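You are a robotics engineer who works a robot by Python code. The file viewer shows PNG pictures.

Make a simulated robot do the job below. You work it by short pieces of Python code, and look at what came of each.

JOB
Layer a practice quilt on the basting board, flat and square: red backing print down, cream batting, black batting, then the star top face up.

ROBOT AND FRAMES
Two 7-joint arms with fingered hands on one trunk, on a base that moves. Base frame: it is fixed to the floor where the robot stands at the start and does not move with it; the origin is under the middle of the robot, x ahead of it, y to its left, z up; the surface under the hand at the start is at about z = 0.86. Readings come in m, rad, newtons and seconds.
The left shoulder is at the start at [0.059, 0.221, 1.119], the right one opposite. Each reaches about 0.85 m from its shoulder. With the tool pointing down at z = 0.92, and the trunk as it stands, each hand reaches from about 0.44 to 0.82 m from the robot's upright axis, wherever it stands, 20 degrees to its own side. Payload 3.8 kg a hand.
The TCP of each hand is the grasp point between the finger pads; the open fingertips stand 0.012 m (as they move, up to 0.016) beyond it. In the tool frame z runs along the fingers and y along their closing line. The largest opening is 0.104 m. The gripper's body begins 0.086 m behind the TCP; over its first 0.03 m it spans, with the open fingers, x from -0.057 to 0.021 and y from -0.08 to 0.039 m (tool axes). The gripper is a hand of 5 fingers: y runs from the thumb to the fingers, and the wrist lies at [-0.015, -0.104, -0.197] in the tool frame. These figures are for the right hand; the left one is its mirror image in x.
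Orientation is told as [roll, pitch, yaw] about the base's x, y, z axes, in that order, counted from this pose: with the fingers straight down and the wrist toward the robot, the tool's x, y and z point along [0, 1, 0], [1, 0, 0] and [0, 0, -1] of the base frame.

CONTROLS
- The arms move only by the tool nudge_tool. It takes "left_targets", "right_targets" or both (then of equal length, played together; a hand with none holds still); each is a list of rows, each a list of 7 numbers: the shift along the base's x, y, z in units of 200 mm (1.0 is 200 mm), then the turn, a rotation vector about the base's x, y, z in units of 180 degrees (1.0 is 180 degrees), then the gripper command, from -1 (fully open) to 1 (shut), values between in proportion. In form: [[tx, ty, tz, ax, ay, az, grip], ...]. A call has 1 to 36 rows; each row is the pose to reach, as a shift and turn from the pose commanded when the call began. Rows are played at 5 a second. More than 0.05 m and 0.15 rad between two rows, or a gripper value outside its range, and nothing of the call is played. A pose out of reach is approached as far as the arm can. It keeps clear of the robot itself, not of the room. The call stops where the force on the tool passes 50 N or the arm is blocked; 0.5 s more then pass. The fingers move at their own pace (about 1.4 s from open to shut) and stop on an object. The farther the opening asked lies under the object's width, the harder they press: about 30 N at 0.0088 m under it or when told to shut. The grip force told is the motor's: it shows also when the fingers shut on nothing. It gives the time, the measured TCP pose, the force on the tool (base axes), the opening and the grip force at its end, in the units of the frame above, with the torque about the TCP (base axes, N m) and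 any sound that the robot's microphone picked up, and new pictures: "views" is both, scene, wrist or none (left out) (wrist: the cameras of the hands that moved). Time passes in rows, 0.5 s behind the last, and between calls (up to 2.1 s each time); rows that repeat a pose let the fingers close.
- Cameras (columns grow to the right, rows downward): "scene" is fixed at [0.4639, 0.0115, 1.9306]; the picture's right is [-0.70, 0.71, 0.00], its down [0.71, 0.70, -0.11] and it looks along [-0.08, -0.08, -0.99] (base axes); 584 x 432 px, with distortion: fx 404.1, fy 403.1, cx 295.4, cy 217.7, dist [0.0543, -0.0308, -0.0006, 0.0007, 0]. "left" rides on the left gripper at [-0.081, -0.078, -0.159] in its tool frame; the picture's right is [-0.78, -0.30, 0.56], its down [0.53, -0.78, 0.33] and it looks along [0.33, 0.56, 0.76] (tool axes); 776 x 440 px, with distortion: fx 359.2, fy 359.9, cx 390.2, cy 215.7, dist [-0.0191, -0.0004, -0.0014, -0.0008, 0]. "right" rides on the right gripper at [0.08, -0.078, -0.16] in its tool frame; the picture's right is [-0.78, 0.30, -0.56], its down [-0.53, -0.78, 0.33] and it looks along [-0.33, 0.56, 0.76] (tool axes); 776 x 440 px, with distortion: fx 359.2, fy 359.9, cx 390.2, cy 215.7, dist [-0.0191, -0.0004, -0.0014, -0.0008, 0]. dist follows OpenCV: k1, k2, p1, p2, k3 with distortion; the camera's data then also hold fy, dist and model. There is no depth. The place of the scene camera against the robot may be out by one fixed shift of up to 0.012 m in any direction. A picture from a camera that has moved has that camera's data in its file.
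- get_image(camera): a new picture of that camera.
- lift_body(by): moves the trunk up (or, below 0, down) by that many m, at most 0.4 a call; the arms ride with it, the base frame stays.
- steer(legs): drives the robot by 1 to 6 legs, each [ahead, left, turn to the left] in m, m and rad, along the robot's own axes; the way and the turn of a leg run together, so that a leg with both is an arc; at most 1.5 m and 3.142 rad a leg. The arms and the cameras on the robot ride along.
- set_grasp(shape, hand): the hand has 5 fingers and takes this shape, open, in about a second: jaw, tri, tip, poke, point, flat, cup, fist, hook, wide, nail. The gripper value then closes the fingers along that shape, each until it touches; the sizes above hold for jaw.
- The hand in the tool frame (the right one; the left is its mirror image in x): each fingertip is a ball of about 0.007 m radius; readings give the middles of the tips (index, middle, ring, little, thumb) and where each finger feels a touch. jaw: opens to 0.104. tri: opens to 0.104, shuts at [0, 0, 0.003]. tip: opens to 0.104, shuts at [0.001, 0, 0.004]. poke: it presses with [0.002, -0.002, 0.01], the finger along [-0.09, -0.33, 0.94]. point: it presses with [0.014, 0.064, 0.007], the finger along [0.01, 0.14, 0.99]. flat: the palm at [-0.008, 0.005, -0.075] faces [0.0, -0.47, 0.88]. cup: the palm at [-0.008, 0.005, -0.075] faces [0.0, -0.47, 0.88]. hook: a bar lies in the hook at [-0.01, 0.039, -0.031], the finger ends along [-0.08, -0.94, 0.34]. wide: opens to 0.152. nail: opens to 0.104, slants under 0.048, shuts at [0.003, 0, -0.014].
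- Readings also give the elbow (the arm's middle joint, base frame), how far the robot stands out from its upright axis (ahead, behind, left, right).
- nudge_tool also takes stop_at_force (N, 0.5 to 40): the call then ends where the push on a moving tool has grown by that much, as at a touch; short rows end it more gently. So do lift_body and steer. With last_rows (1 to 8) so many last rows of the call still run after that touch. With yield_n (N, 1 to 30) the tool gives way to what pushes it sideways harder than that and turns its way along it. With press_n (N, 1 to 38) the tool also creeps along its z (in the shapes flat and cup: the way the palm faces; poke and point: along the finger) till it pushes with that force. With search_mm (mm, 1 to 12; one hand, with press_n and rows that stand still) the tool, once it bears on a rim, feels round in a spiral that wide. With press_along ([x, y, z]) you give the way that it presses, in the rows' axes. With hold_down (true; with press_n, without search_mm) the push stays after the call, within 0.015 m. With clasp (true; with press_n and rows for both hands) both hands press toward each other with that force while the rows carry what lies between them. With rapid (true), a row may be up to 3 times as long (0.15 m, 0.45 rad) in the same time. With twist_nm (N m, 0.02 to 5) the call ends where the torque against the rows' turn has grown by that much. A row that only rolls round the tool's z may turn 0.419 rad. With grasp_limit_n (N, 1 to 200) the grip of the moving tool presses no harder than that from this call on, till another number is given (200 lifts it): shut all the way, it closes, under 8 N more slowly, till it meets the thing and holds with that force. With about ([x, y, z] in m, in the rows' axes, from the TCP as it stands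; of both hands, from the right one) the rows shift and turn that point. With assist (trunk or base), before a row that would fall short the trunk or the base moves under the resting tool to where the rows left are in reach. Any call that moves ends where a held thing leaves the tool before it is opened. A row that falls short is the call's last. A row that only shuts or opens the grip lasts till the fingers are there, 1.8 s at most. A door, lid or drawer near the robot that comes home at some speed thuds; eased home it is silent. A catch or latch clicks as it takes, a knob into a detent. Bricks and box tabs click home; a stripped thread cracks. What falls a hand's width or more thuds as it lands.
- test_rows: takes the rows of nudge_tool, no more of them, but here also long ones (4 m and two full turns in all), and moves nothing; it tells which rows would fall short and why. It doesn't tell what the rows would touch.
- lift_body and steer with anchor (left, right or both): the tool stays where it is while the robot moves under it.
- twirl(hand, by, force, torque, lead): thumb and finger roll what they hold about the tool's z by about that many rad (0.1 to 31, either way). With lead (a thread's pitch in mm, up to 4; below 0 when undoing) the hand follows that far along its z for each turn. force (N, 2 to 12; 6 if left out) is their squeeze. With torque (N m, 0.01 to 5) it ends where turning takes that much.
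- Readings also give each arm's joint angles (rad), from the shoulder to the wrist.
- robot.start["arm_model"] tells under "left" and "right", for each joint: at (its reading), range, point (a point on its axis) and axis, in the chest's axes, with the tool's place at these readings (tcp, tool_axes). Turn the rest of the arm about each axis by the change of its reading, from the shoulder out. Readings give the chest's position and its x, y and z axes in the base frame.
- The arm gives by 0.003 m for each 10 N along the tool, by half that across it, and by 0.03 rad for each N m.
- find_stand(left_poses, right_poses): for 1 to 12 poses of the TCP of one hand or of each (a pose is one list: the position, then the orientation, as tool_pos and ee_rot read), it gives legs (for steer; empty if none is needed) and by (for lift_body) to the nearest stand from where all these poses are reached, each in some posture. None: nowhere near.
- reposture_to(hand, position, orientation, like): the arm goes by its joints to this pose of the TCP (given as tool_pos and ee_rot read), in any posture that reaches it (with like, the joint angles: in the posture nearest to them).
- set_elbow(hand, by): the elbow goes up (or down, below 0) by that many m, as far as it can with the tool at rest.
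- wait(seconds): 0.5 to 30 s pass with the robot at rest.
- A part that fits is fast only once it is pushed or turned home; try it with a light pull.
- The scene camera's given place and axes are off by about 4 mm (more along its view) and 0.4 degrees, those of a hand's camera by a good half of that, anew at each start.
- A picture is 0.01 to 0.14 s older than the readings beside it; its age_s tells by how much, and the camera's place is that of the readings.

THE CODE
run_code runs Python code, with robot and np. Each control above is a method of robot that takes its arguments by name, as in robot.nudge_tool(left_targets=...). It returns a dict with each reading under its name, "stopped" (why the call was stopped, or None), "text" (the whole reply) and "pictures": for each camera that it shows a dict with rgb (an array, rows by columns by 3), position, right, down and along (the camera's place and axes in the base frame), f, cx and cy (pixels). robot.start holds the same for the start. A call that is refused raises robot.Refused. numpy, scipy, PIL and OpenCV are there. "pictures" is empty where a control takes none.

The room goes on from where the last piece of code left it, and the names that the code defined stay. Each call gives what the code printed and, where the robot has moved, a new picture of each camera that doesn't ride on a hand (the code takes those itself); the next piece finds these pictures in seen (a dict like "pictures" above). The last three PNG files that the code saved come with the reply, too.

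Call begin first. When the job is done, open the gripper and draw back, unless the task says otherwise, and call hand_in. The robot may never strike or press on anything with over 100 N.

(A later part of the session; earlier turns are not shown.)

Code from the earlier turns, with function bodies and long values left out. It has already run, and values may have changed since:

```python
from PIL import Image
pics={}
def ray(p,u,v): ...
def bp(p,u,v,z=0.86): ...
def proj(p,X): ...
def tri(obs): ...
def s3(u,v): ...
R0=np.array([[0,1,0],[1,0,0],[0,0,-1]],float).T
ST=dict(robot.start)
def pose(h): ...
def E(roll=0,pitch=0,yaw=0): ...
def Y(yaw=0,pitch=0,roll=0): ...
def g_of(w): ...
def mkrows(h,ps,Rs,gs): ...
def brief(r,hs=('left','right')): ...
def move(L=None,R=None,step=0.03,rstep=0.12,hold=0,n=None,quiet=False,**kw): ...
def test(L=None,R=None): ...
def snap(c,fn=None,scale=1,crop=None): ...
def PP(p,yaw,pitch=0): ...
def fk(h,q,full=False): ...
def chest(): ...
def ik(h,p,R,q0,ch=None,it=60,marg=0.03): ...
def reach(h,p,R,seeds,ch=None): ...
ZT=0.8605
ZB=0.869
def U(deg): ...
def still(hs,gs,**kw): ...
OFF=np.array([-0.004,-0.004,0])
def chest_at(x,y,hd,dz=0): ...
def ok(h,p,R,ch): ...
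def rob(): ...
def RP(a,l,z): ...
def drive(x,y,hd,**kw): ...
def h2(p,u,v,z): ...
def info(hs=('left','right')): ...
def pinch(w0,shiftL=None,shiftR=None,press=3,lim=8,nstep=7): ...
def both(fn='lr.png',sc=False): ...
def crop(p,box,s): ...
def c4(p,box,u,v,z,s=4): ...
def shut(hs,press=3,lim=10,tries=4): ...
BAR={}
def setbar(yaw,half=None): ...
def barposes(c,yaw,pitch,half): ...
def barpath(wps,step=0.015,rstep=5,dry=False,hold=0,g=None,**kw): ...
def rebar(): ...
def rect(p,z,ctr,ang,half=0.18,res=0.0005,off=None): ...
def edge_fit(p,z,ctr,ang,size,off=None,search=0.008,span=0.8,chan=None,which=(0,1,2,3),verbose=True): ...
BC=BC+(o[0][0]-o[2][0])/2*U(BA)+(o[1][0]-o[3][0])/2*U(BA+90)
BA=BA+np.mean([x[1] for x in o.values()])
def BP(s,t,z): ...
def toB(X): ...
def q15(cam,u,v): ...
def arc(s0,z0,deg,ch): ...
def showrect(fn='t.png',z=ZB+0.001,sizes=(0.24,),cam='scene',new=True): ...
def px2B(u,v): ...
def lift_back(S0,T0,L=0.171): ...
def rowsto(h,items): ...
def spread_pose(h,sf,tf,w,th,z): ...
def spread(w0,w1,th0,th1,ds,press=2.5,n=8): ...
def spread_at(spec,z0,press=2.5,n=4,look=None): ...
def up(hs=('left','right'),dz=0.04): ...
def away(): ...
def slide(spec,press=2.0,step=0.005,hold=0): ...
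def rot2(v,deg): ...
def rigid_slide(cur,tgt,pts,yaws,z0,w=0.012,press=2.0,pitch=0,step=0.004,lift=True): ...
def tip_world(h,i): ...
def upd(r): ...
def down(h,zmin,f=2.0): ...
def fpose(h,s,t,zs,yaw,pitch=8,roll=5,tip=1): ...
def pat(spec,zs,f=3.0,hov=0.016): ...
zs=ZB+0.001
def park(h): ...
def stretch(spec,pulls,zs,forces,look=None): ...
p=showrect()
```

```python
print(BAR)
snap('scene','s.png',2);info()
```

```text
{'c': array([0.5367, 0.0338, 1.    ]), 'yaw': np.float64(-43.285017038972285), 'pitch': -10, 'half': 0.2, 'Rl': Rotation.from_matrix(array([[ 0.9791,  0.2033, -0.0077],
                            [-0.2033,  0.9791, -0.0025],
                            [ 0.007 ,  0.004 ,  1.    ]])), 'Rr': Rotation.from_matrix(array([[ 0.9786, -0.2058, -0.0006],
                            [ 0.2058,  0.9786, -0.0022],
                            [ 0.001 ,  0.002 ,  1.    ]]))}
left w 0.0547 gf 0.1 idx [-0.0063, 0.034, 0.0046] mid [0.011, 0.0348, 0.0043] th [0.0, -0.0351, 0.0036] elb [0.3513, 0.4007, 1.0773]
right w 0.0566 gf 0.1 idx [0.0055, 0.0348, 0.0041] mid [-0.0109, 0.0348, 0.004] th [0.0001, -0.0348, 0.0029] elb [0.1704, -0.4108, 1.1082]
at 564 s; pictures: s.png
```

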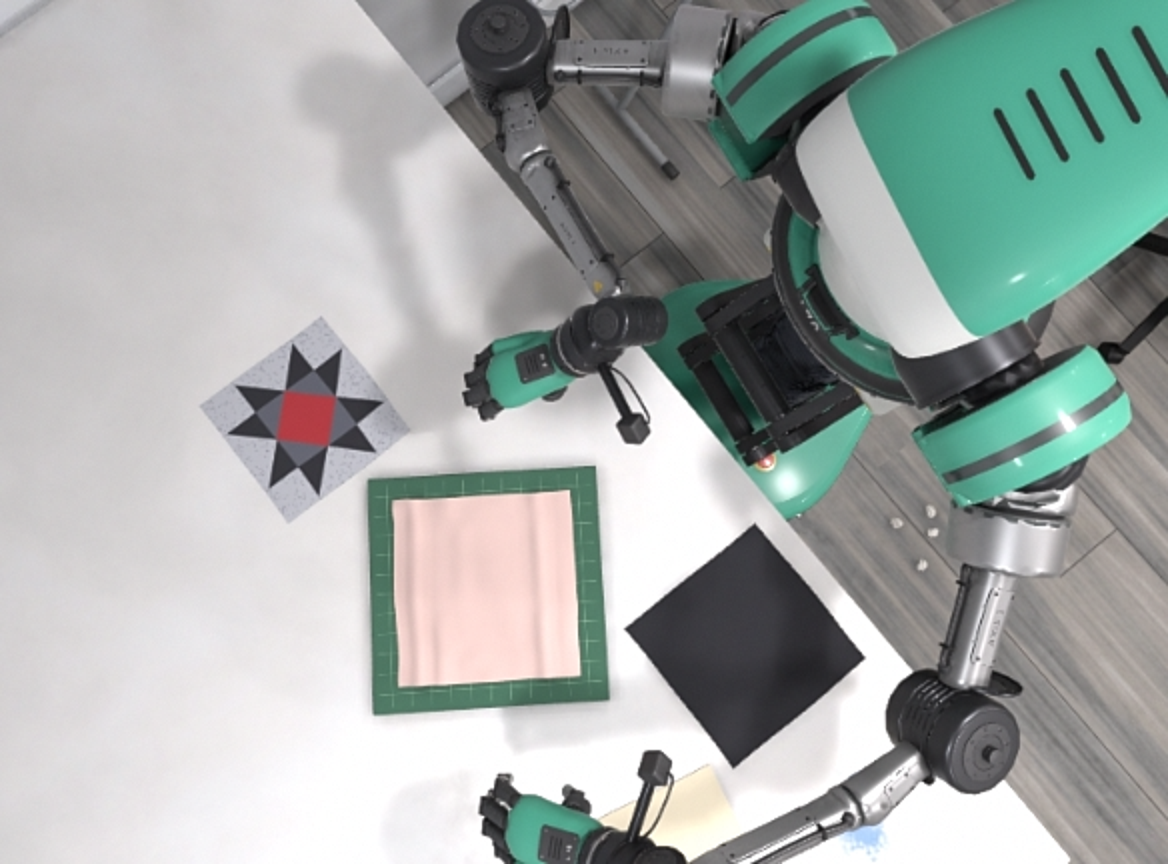

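```python
p=pics['scene']
for n,(u,v) in dict(c=(708,765),c2=(735,818),c3=(607,818),bFL=(734,766),bFR=(626,629)).items(): print(n,h2(p,u,v,ZT)+OFF)
both()
```

```text
c [0.5671 0.3214 0.8605]
c2 [0.589  0.3887 0.8605]
c3 [0.7022 0.2755 0.8605]
bFL [0.5448 0.3453 0.8605]
bFR [0.5205 0.1308 0.8605]
at 564 s; pictures: lr.png
```

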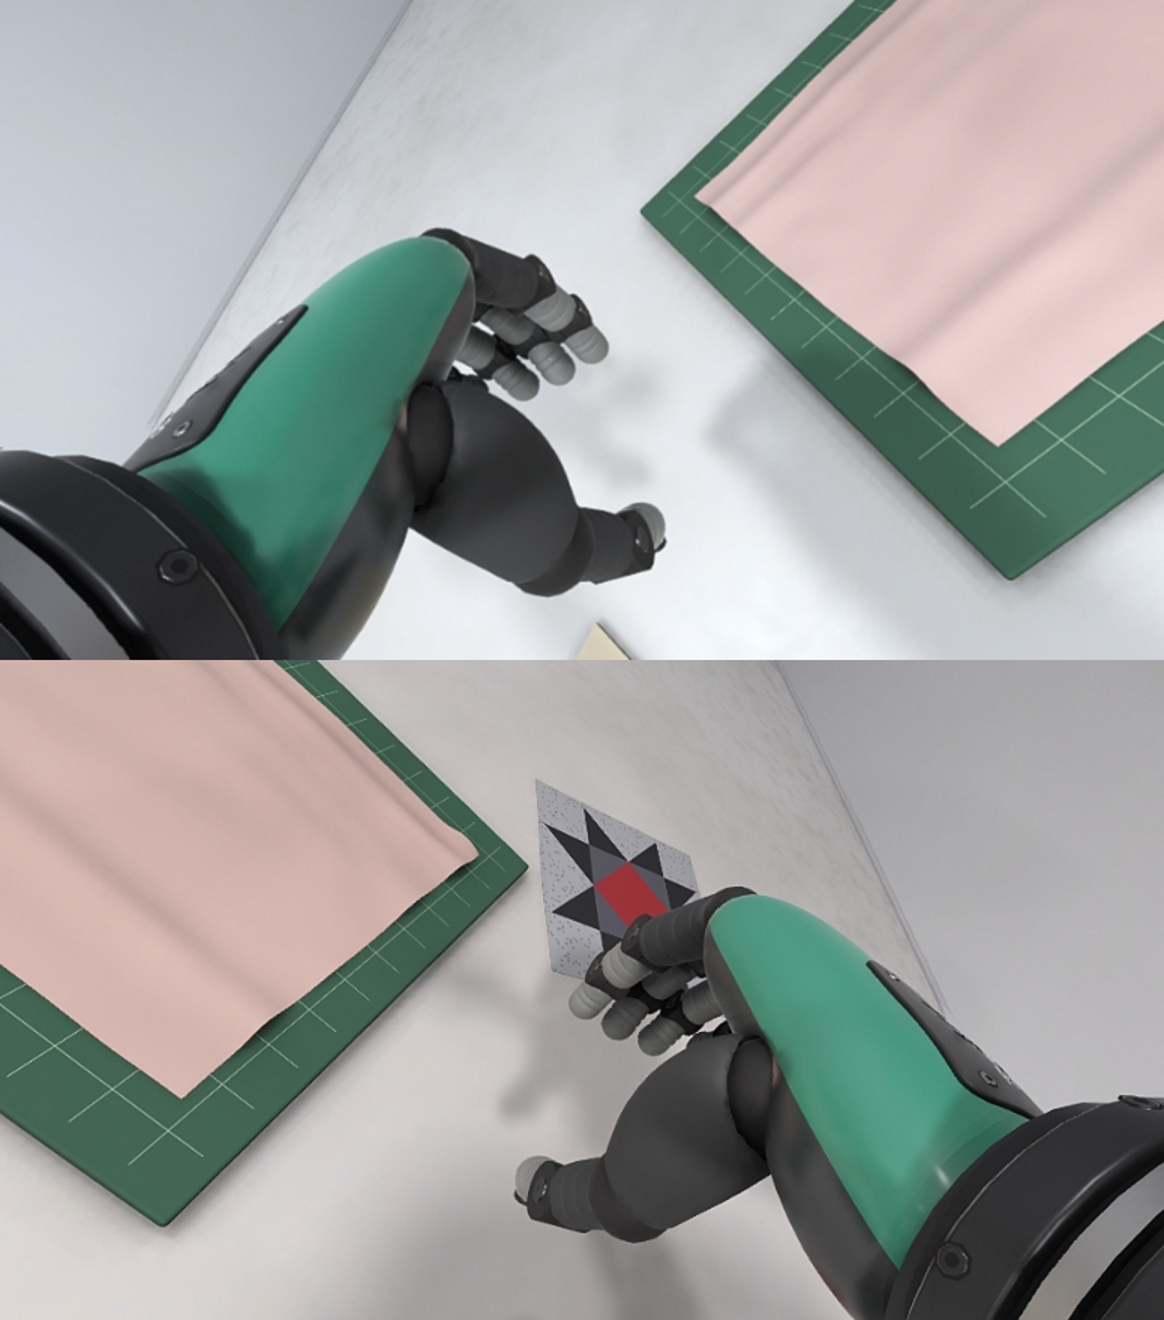

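```python
p=pics['scene']
print([h2(p,u,v,0.0) for u,v in [(896,523),(931,511),(933,531),(921,564)]])
print({k:v for k,v in ST.items() if 'stands' in k or 'out' in k})
Image.fromarray(robot.start['pictures']['scene']['rgb']).resize((1168,864),Image.BICUBIC).save('s0.png')
drive(0.027,0.312,-7)
print(pose('left')[0],pose('right')[0])
snap('scene','s.png',2)
```

```text
[array([-0.0511,  0.5117,  0.    ]), array([-0.1295,  0.5503,  0.    ]), array([-0.0978,  0.5849,  0.    ]), array([-0.021 ,  0.6166,  0.    ])]
{'stands out': [0.725, 0.349, 0.504, 0.451], "left joints allow a turn about the tool's z of": [0.698, -2.618], "right joints allow a turn about the tool's z of": [1.396, -4.363], 'right hand out of reach, approached as far as the arm can': 'row 3 (row 3: joint 2 at its end (1 is at the shoulder); short by 0.003 m and 0.0 rad)', 'left hand out of reach, approached as far as the arm can': 'row 1 (row 1: the arm is stretched; short by 0.005 m and 0.0 rad)'}
robot (array([0.0244, 0.3125, 0.    ]), np.float64(-7.276563998161455)) None
[0.7187 0.5303 0.9798] [0.4732 0.1635 0.9796]
at 567 s; pictures: scene, s0.png, s.png
```

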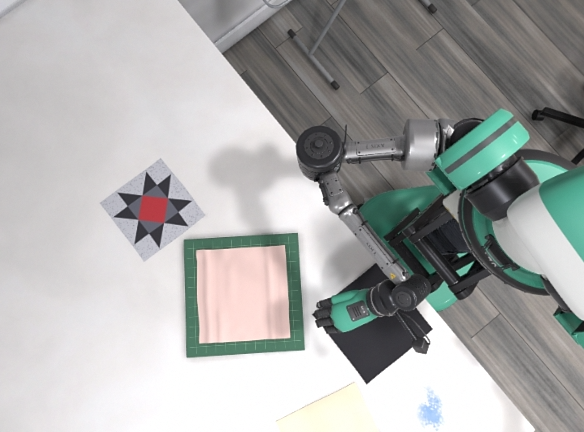

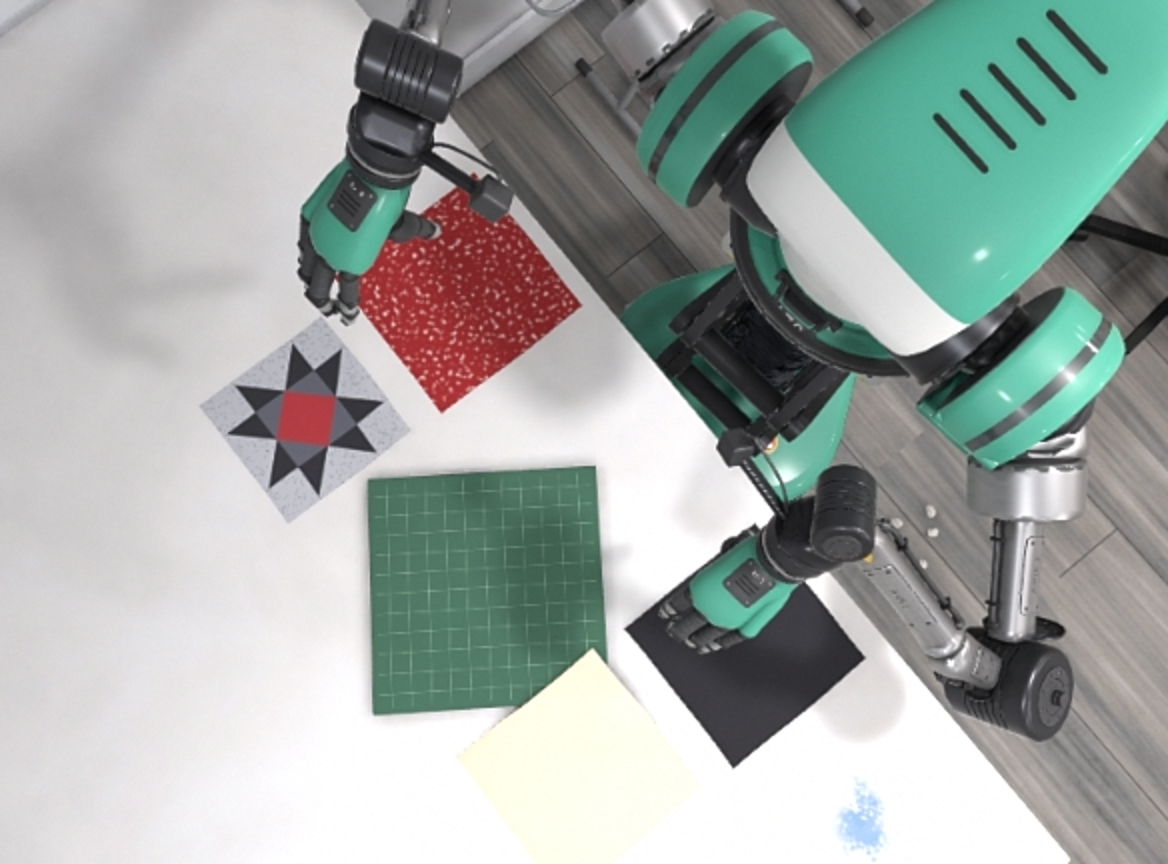

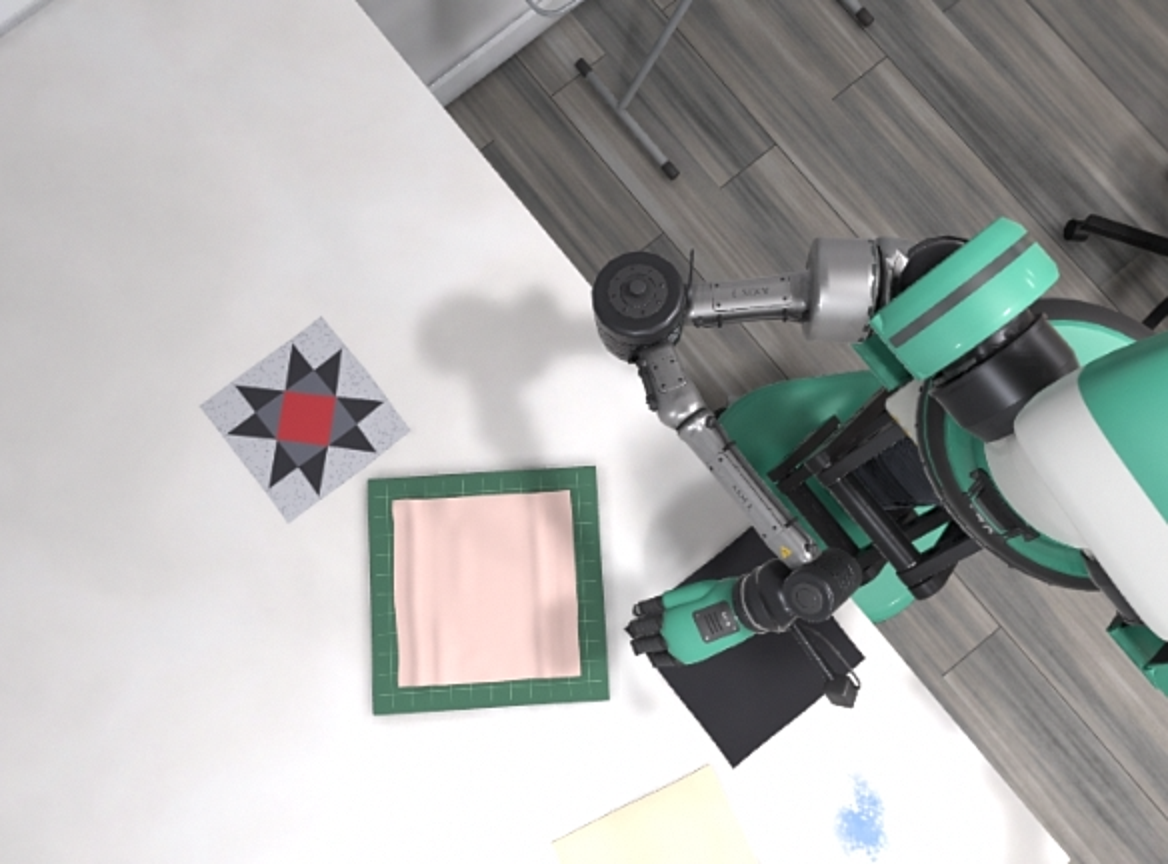

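```python
p=pics['scene']
NR=h2(p,708,765,ZT+0.003)+OFF; FR=h2(p,553,842,ZT+0.003)+OFF; n2=h2(p,757,863,ZT+0.003)+OFF
print(NR,FR,np.linalg.norm(FR-NR),np.degrees(np.arctan2(*(FR-NR)[1::-1])),np.degrees(np.arctan2(*(n2-NR)[1::-1]))-90)
CA=-18.7; CC=(NR+0.11*U(CA)+0.11*U(CA+90))*[1,1,0]
def CP(s,t,z): return CC+s*U(CA)+t*U(CA+90)+[0,0,z]
L=(CP(-0.12,0.13,0.98),Y(CA-10,-5));R=(CP(-0.12,-0.13,0.98),Y(CA+10,-5))
test((CP(-0.07,0.09,0.875),Y(CA-12)),(CP(-0.07,-0.09,0.875),Y(CA+12)))
move(L=L+(g_of(0.06),),R=R+(g_of(0.06),))
both()
```

```text
[0.5668 0.3205 0.8635] [0.7689 0.2468 0.8635] 0.21505522442876446 -20.037680972383676 -18.478408159838025
every row is in reach
left fingertips at the last pose, as now bent (base frame): [[0.694, 0.475, 0.87], [0.704, 0.489, 0.87], [0.712, 0.503, 0.873], [0.721, 0.515, 0.886], [0.638, 0.515, 0.871]]
right fingertips at the last pose, as now bent (base frame): [[0.648, 0.33, 0.871], [0.646, 0.313, 0.871], [0.645, 0.296, 0.874], [0.644, 0.281, 0.887], [0.577, 0.332, 0.872]]
left p [0.6339 0.5529 0.9793] rot [  0.1  -5.3 -28.6] F [-0.3, 0.1, -0.8] w 0.0587 gf 0.0
right p [0.5537 0.3058 0.9807] rot [-0.3 -5.  -8.7] F [1.2, -0.8, -0.6] w 0.0611 gf 0.0
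at 568 s; pictures: scene, lr.png
```

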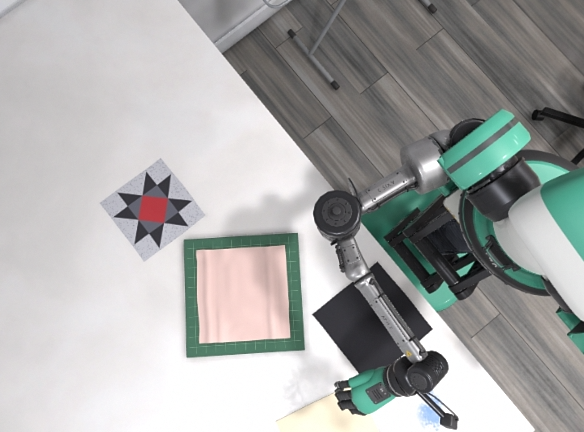

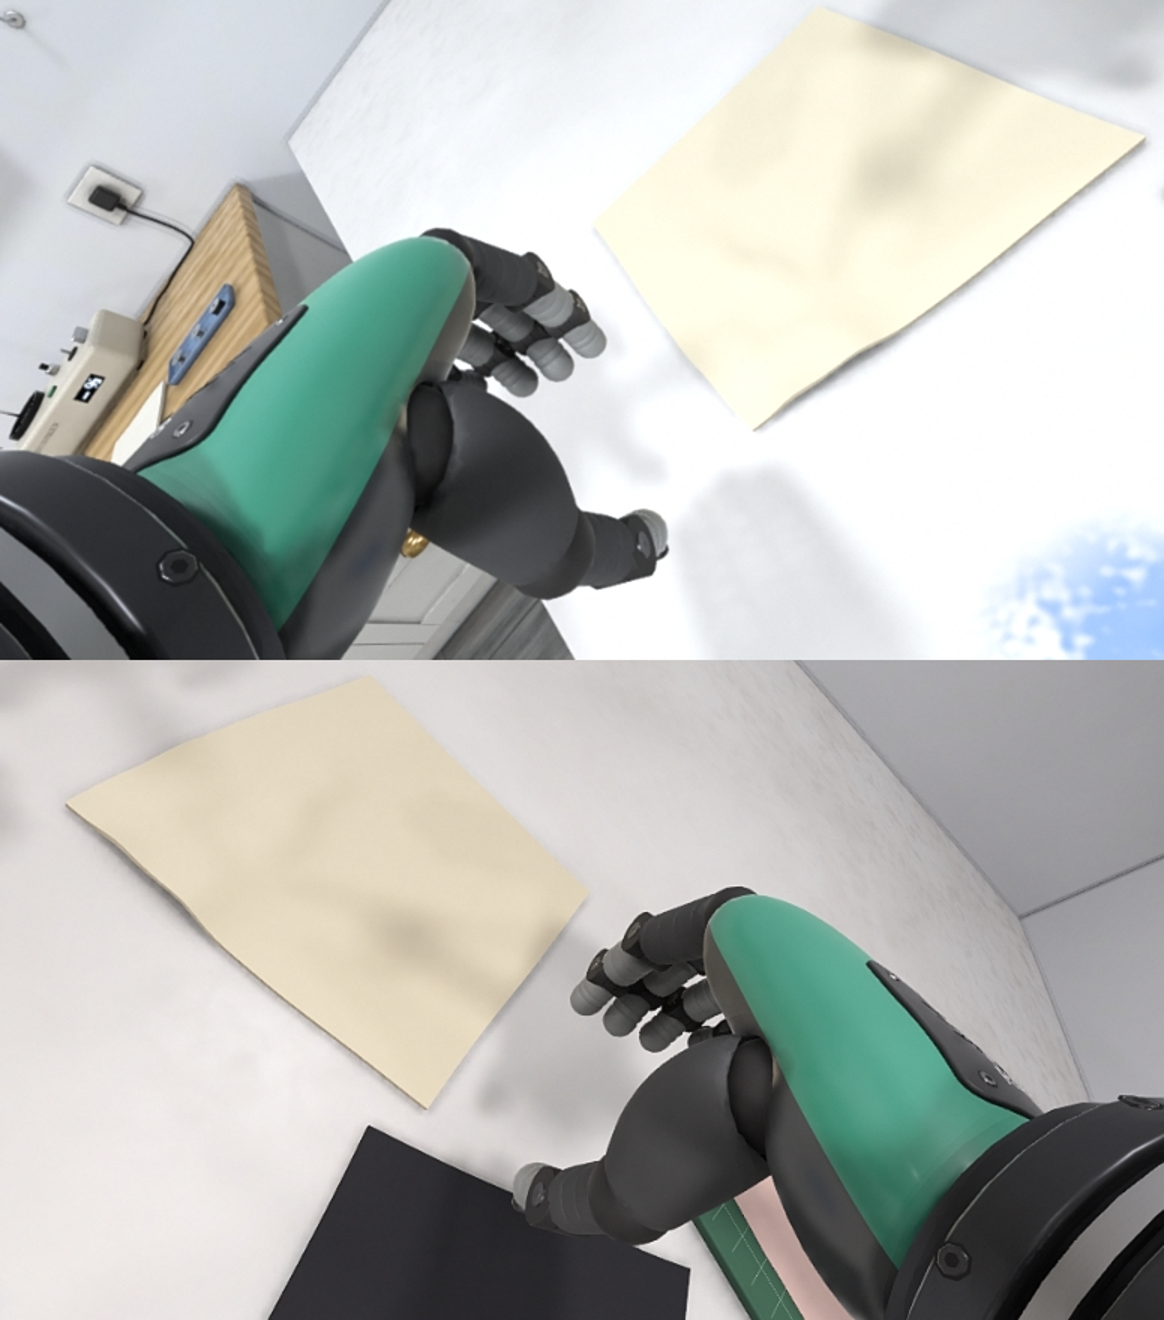

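```python
obs=dict(NL=((754,429),(65,803)),FL=((594,224),(370,674)),FR=((819,6),(590,892)),NR=((1147,137),(426,1107)))
K={}
for k,(a,b) in obs.items():
    A=q15('left',*a);B=q15('right',*b); K[k]=tri([A,B]); print(k,K[k],bp(*A,ZT+0.003),bp(*B,ZT+0.003))
for a,b in(('NR','FR'),('NL','FL'),('NR','NL'),('FR','FL')):
    d=K[b]-K[a]; print(a,b,np.linalg.norm(d),np.degrees(np.arctan2(d[1],d[0])))
iml=rect(pics['left'],ZT+0.003,CC,CA,half=0.15,res=0.0005);imr=rect(pics['right'],ZT+0.003,CC,CA,half=0.15,res=0.0005)
Image.fromarray(np.concatenate([iml,imr],1)).save('t.png')
```

```text
NL [0.641  0.5189 0.8615] [0.6372 0.5198 0.8635] [0.6427 0.5176 0.8635]
FL [0.8493 0.4527 0.8567] [0.8359 0.456  0.8635] [0.8457 0.4511 0.8635]
FR [0.774  0.2448 0.8596] [0.768  0.2505 0.8635] [0.7722 0.2459 0.8635]
NR [0.5653 0.3225 0.8655] [0.5635 0.3223 0.8635] [0.5682 0.3209 0.8635]
NR FR 0.2227681809497257 -20.403347720109323
NL FL 0.2186342327639667 -17.614857923789927
NR NL 0.2105300392223434 68.91600237213585
FR FL 0.22113627539266387 70.07987314075883
at 568 s; pictures: t.png
```

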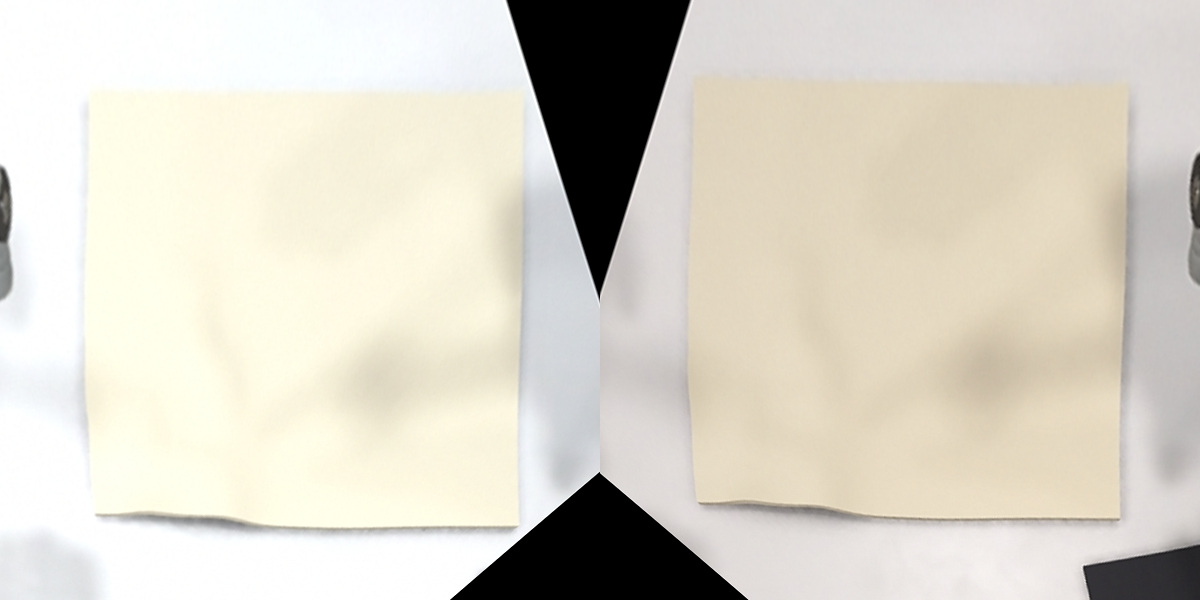

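```python
CC=CP(-0.001,-0.0045,0); CA=-19.5; print(CC)
def pinchpose(s,half,toe,z,dt=0): return dict(L=(CP(s,half+dt,z),Y(CA-toe)),R=(CP(s,-half+dt,z),Y(CA+toe)))
P=pinchpose(-0.060,0.088,13,0.92)
move(L=P['L']+(g_of(0.062),),R=P['R']+(g_of(0.062),),hold=2)
move(**pinchpose(-0.060,0.088,13,0.882),step=0.008,quiet=True)
for h in('left','right'): down(h,0.868,2.0)
info()
both()
```

```text
[0.7039 0.3855 0.    ]
left p [0.6769 0.487  0.9188] rot [ -0.2   0.1 -32.4] F [0.8, -0.2, 0.1] w 0.0613 gf 0.1
right p [0.6167 0.323  0.9187] rot [ 0.1 -0.3 -6.6] F [0.0, -0.6, -0.8] w 0.0629 gf 0.0
down left z 0.8749 touch [0.2, 0.5, 1.5]
down right z 0.8749 touch [0.4, -0.3, 0.5]
left w 0.0613 gf 0.0 idx [-0.0058, 0.0379, 0.004] mid [0.0092, 0.0382, 0.0045] th [0.0004, -0.0392, 0.0037] elb [0.3102, 0.7192, 1.0509]
right w 0.063 gf 0.0 idx [0.0067, 0.0385, 0.0048] mid [-0.0111, 0.0375, 0.0035] th [-0.0004, -0.0388, 0.003] elb [0.3391, 0.0387, 1.071]
at 576 s; pictures: scene, lr.png
```

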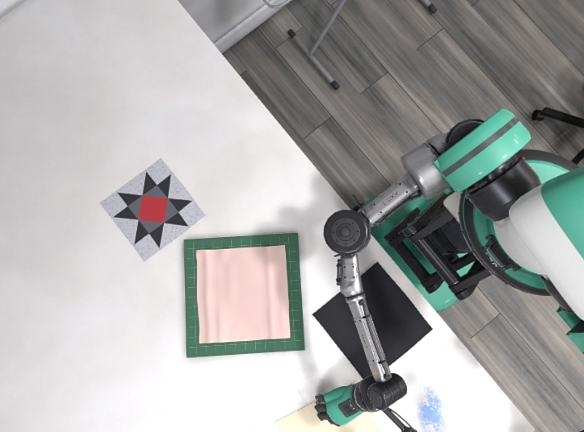

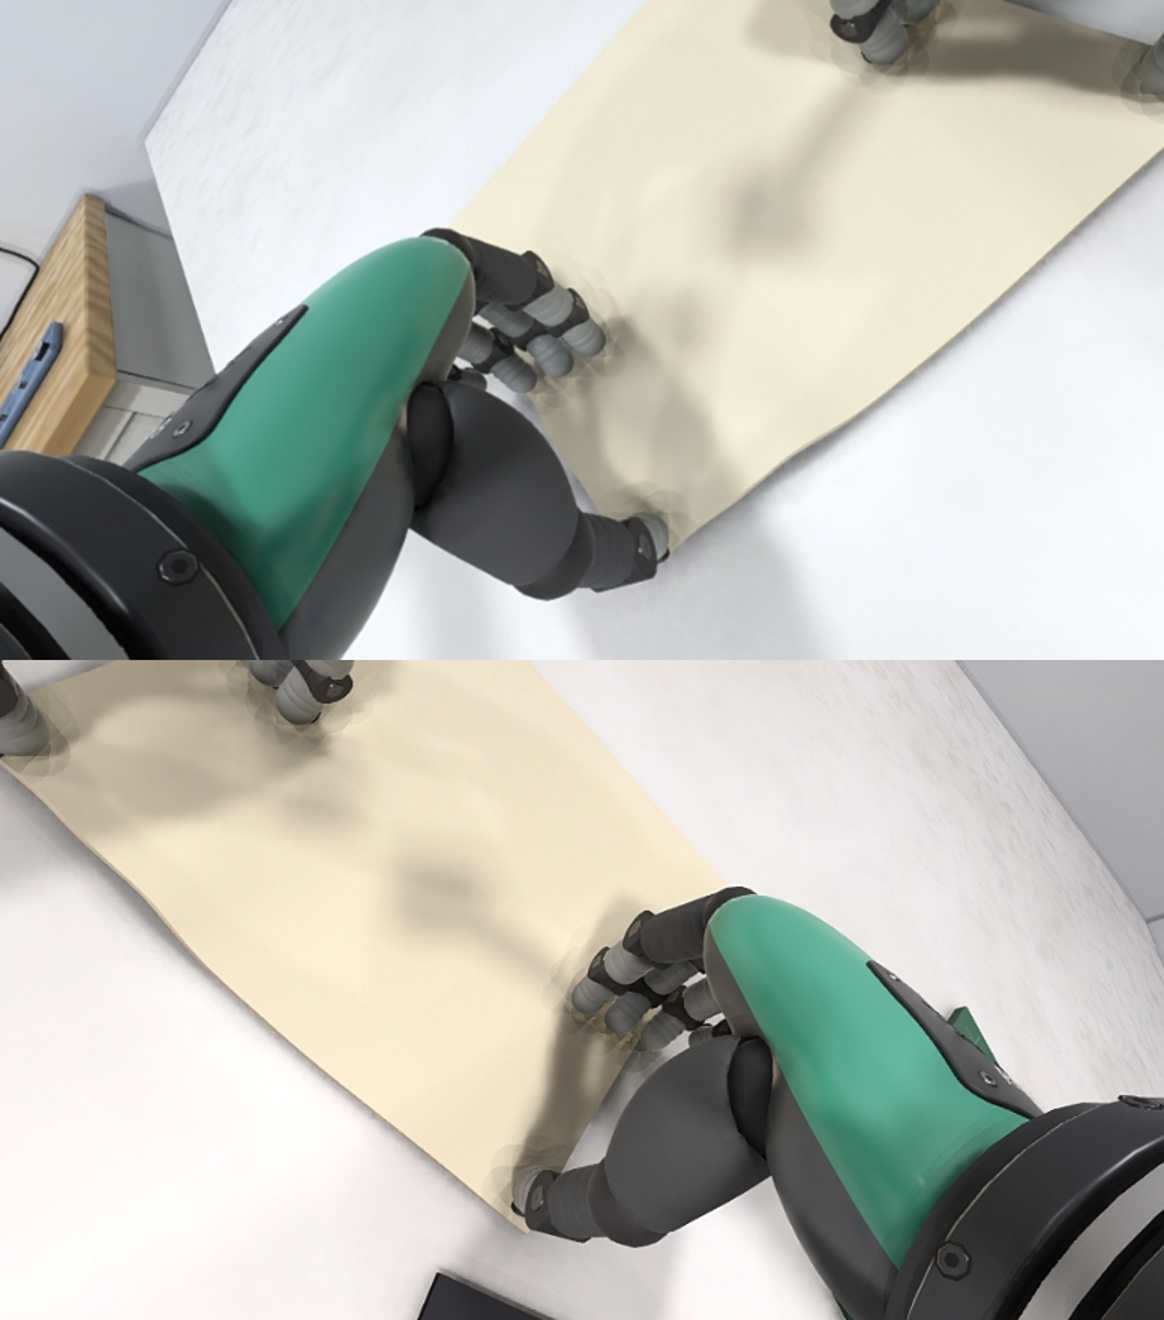

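```python
shut(('left','right'),press=3,lim=8)
both()
```

```text
shut None [(0.0, 4.8, 0.8748), (0.0, 3.2, 0.8745)]
shut None [(0.0, 8.2, 0.8747), (0.0, 8.1, 0.8745)]
left w 0.0 gf 8.2 idx [-0.0063, 0.0031, 0.0054] mid [0.0114, 0.0059, 0.0057] th [0.0003, -0.0105, 0.005] elb [0.3119, 0.72, 1.0527]
right w 0.0 gf 8.1 idx [0.0069, 0.0038, 0.0054] mid [-0.011, 0.005, 0.0036] th [-0.0013, -0.0123, 0.0038] elb [0.3391, 0.0387, 1.071]
at 580 s; pictures: scene, lr.png
```

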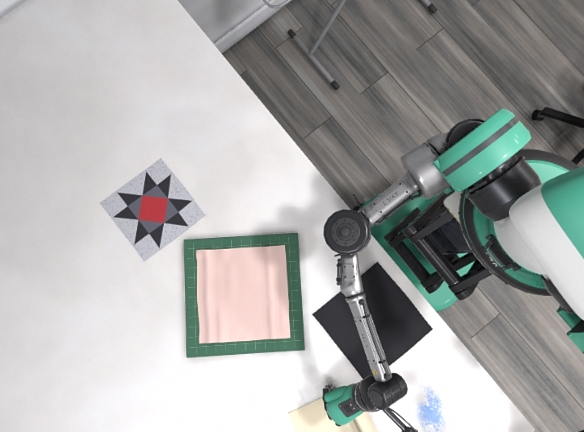

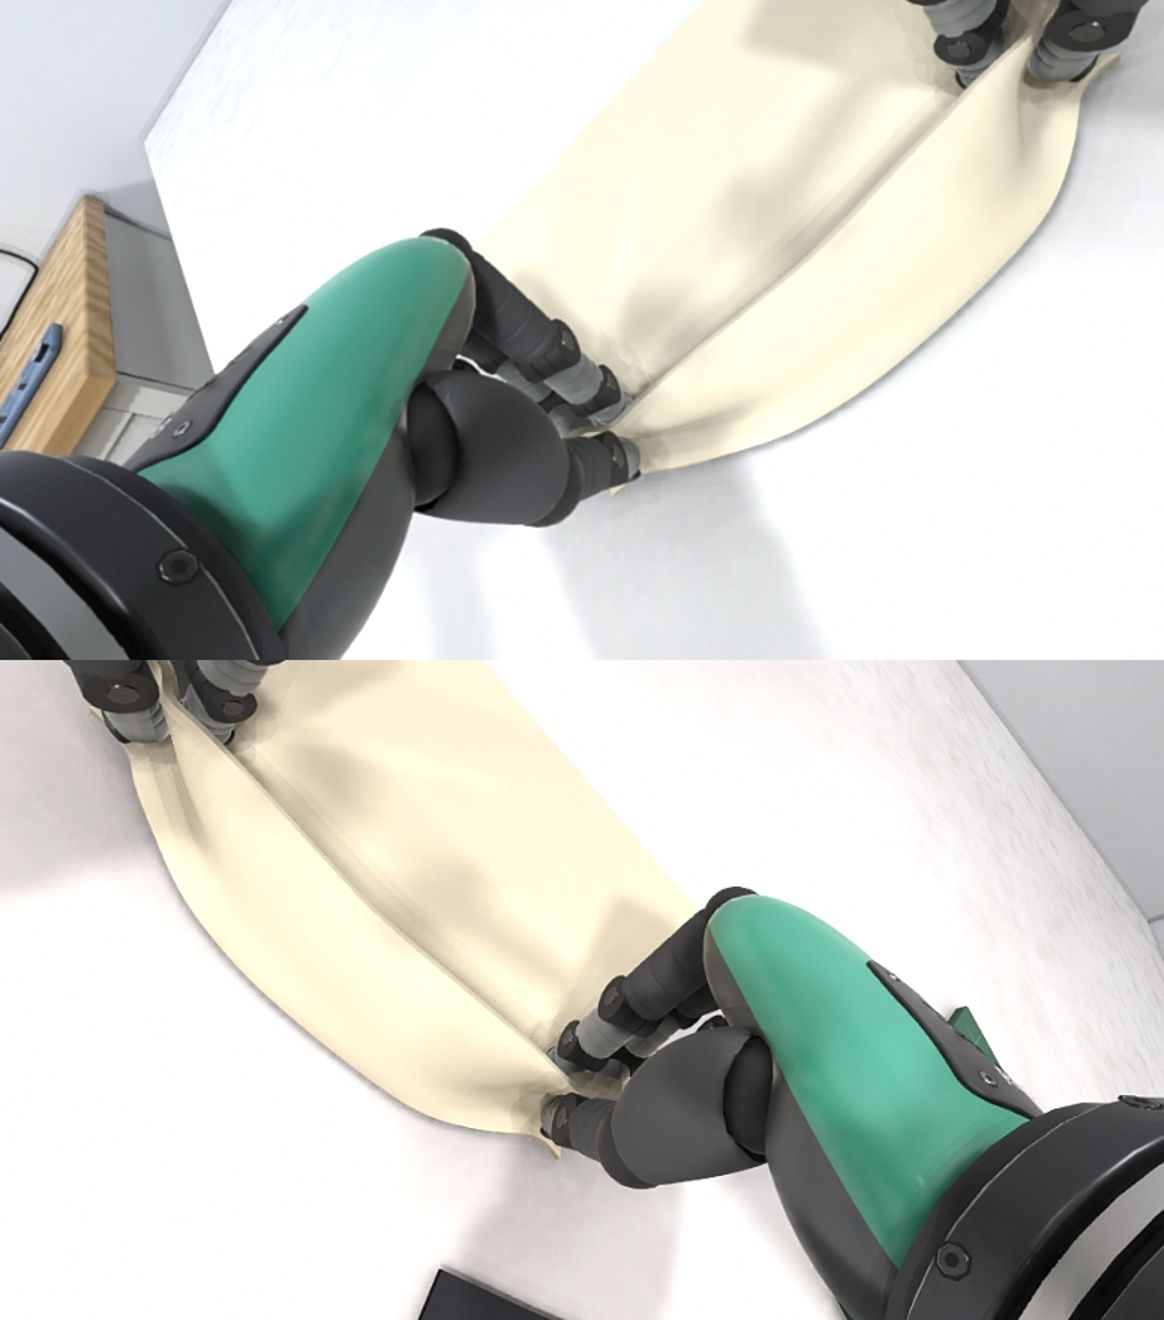

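```python
setbar(CA)
p=snap('scene'); FRc=None
Image.fromarray(rect(p,ZT+0.003,CC,CA,half=0.15,res=0.0005,off=OFF)).save('t.png')
c0=BAR['c'].copy()
barpath([dict(c=c0+[0,0,0.05]+0.005*U(CA))],step=0.006,hold=1)
info();both()
```

```text
[0.6464 0.4049 0.8746] 0.08717889652891919 -19.848346018896876
left p [0.6805 0.4858 0.9217] rot [ -0.2   0.  -32.4] F [0.0, -0.3, 0.0] w 0.0 gf 8.6
right p [0.6218 0.3194 0.9228] rot [ 0.3  0.  -6.5] F [0.1, 1.1, 0.2] w 0.0 gf 8.4
elbows [0.3197, 0.7167, 1.0625] [0.3406, 0.0412, 1.0883]
left w 0.0 gf 8.6 idx [-0.0063, 0.0053, 0.0055] mid [0.0115, 0.0047, 0.005] th [0.0003, -0.0105, 0.005] elb [0.3197, 0.7167, 1.0625]
right w 0.0 gf 8.4 idx [0.0069, 0.0038, 0.0054] mid [-0.011, 0.005, 0.0036] th [-0.0013, -0.0123, 0.0038] elb [0.3406, 0.0412, 1.0883]
at 583 s; pictures: scene, t.png, lr.png
```

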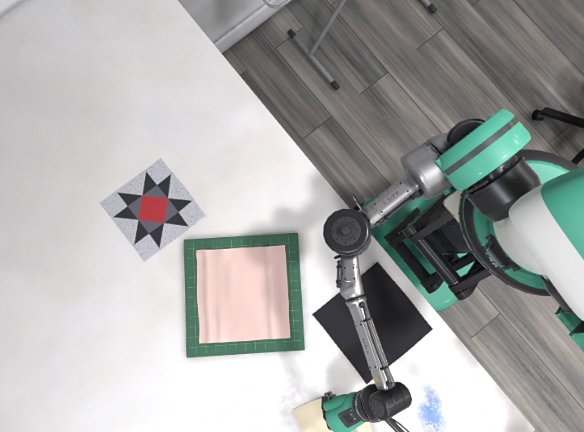

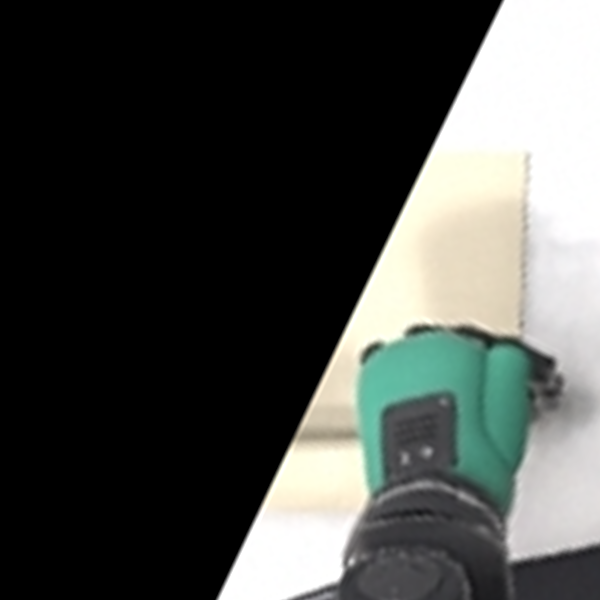

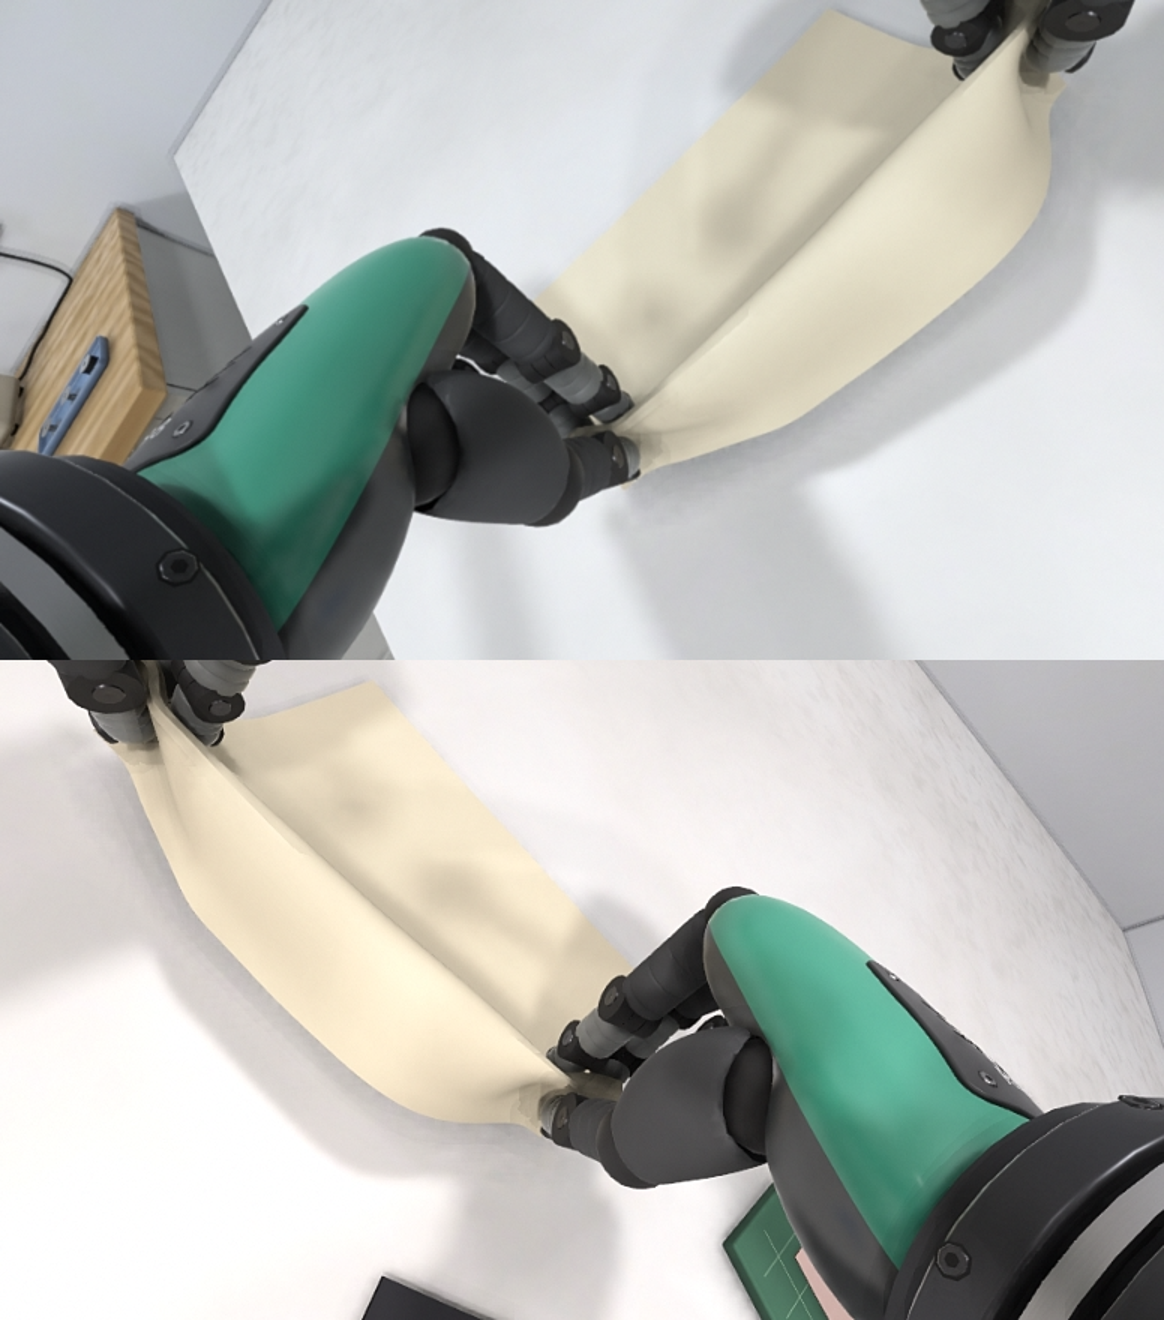

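```python
c1=BAR['c'].copy()
barpath([dict(c=c1+[0,0,0.14]+0.01*U(CA),pitch=-15)],step=0.012,hold=2)
info();both()
```

```text
left p [0.6907 0.4832 1.0662] rot [  3.4 -14.6 -32.9] F [-0.2, -0.5, 0.4] w 0.0 gf 8.0
right p [0.6334 0.3192 1.0655] rot [ -3.4 -14.4  -6.1] F [0.4, 1.2, -0.5] w 0.0 gf 8.2
elbows [0.3167, 0.7315, 1.0964] [0.3457, 0.0437, 1.1568]
left w 0.0 gf 8.0 idx [-0.0063, 0.0053, 0.0055] mid [0.0115, 0.0047, 0.005] th [-0.0004, -0.0107, 0.0041] elb [0.3167, 0.7315, 1.0964]
right w 0.0 gf 8.2 idx [0.0076, 0.0051, 0.005] mid [-0.011, 0.005, 0.0036] th [-0.0013, -0.0123, 0.0038] elb [0.3457, 0.0437, 1.1568]
at 586 s; pictures: scene, lr.png
```

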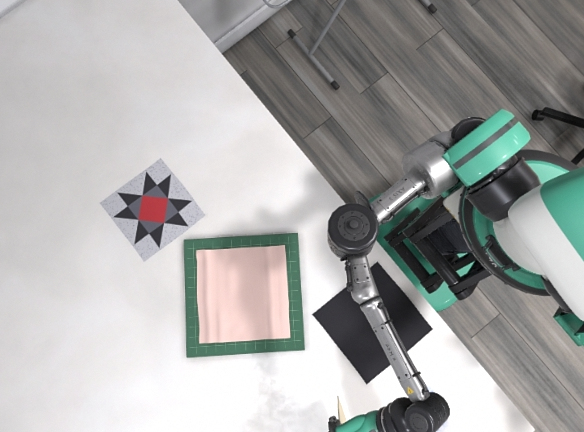

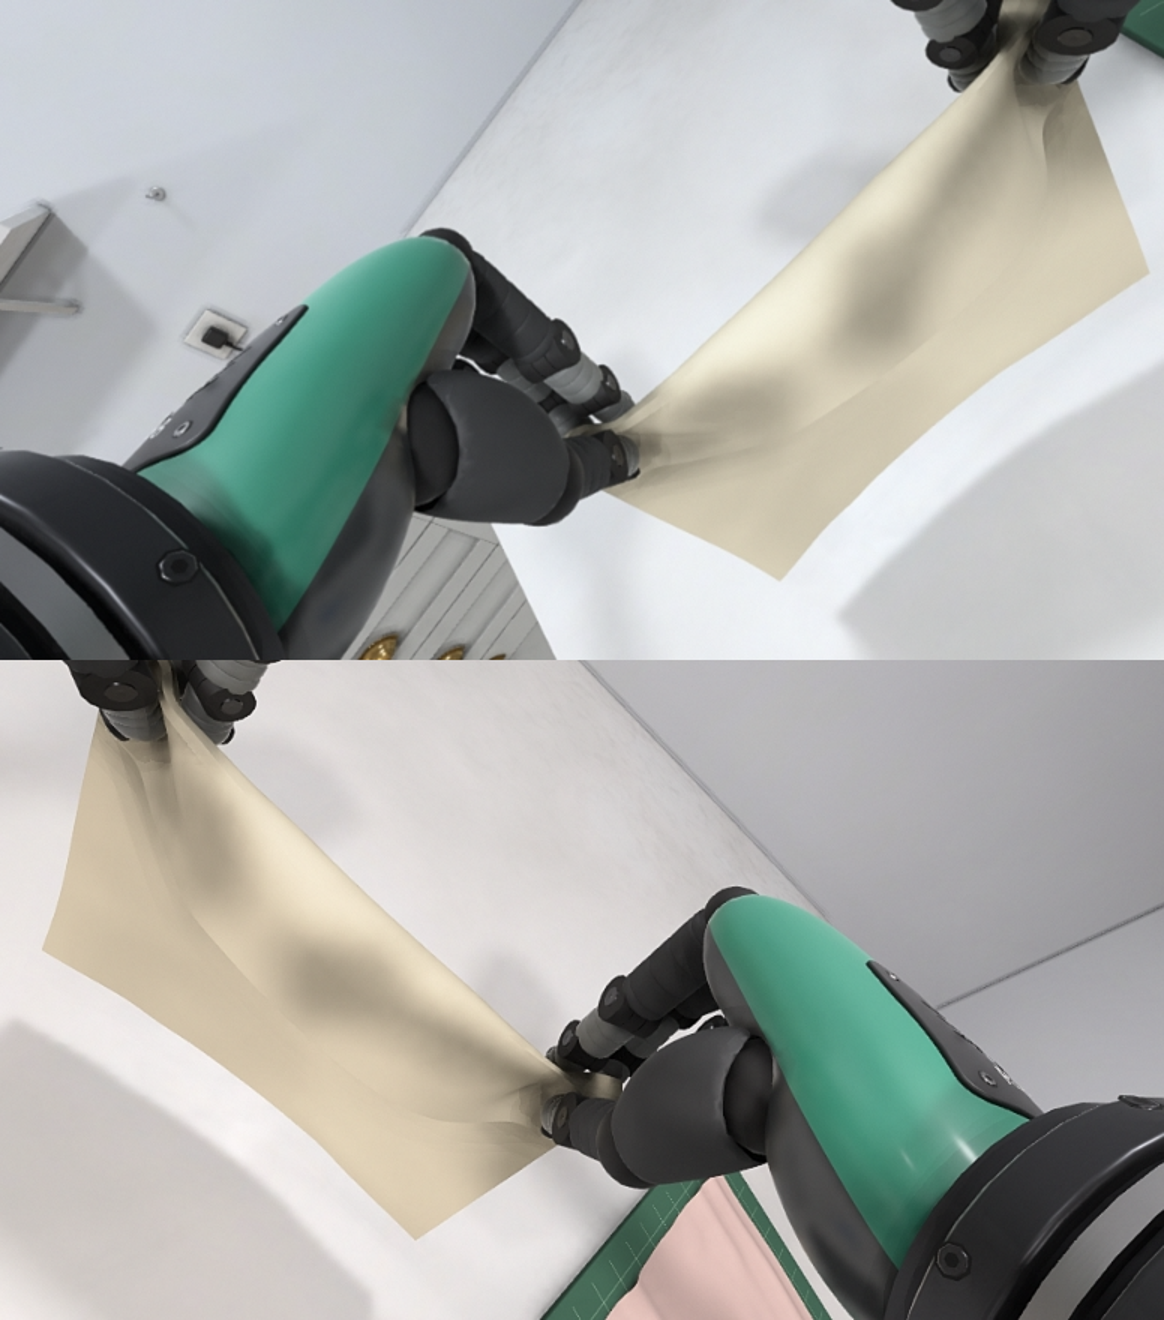

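```python
def hang(a,b,c,d):
    FL=tri([q15('left',*a),q15('right',*c)]);FR=tri([q15('left',*b),q15('right',*d)])
    pl,_=pose('left');pr,_=pose('right');cc=(pl+pr)/2;y=BAR['yaw']
    for n,X in(('FL',FL),('FR',FR)): d_=X-cc; print(n,'rel bar s %.4f t %.4f z %.4f'%(d_@U(y),d_@U(y+90),d_[2]),'board',toB(X))
    d_=FL-FR;print('edge yaw rel bar %.2f rel board %.2f len %.4f'%(np.degrees(np.arctan2(d_[1],d_[0]))-90-y,np.degrees(np.arctan2(d_[1],d_[0]))-90-BA,np.linalg.norm(d_)))
    return FL,FR
hang((780,580),(1149,272),(42,949),(416,1240))
# bring the bar in front of the robot, as it will be over the board
o=np.array([-0.005,0.05,0]); d=BP(0.11,0,0)-o; print(d@U(-15),d@U(75))
barpath([dict(c=RP(0.66,0.06,1.07),yaw=-7.3-20,pitch=-20)],step=0.015,hold=1)
drive(-0.005,0.05,-15)
rebar(); info()
both()
```

```text
FL rel bar s -0.0096 t 0.1067 z -0.1690 board [-0.3008  0.4556  0.8969]
FR rel bar s -0.0098 t -0.1171 z -0.1599 board [-0.216   0.2484  0.906 ]
edge yaw rel bar -0.04 rel board 22.24 len 0.2241
0.7135868620502492 0.027217487940911708
left p [0.7262 0.3657 1.0697] rot [  4.2 -19.3 -40.7] F [0.6, -0.4, 0.1] w 0.0 gf 7.8
right p [0.6446 0.2126 1.0706] rot [ -4.  -19.7 -13.1] F [0.1, -0.2, 0.7] w 0.0 gf 7.6
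elbows [0.3641, 0.6613, 1.0932] [0.3224, -0.0305, 1.1484]
robot (array([0.0009, 0.0477, 0.    ]), np.float64(-15.01149423242757)) None
bar [ 0.6468 -0.0653  1.0703] -34.75979927831837 [ -0.0499 -19.7566 -34.7661] [  0.3792 -20.0513 -34.7535] 0.0866320090959456
left w 0.0 gf 8.3 idx [-0.0063, 0.0053, 0.0055] mid [0.0115, 0.0047, 0.005] th [-0.0004, -0.0107, 0.0041] elb [0.3786, 0.3484, 1.0934]
right w 0.0 gf 8.0 idx [0.0076, 0.0051, 0.005] mid [-0.011, 0.005, 0.0036] th [-0.0009, -0.0108, 0.0042] elb [0.244, -0.3334, 1.1481]
at 592 s; pictures: scene, lr.png
```

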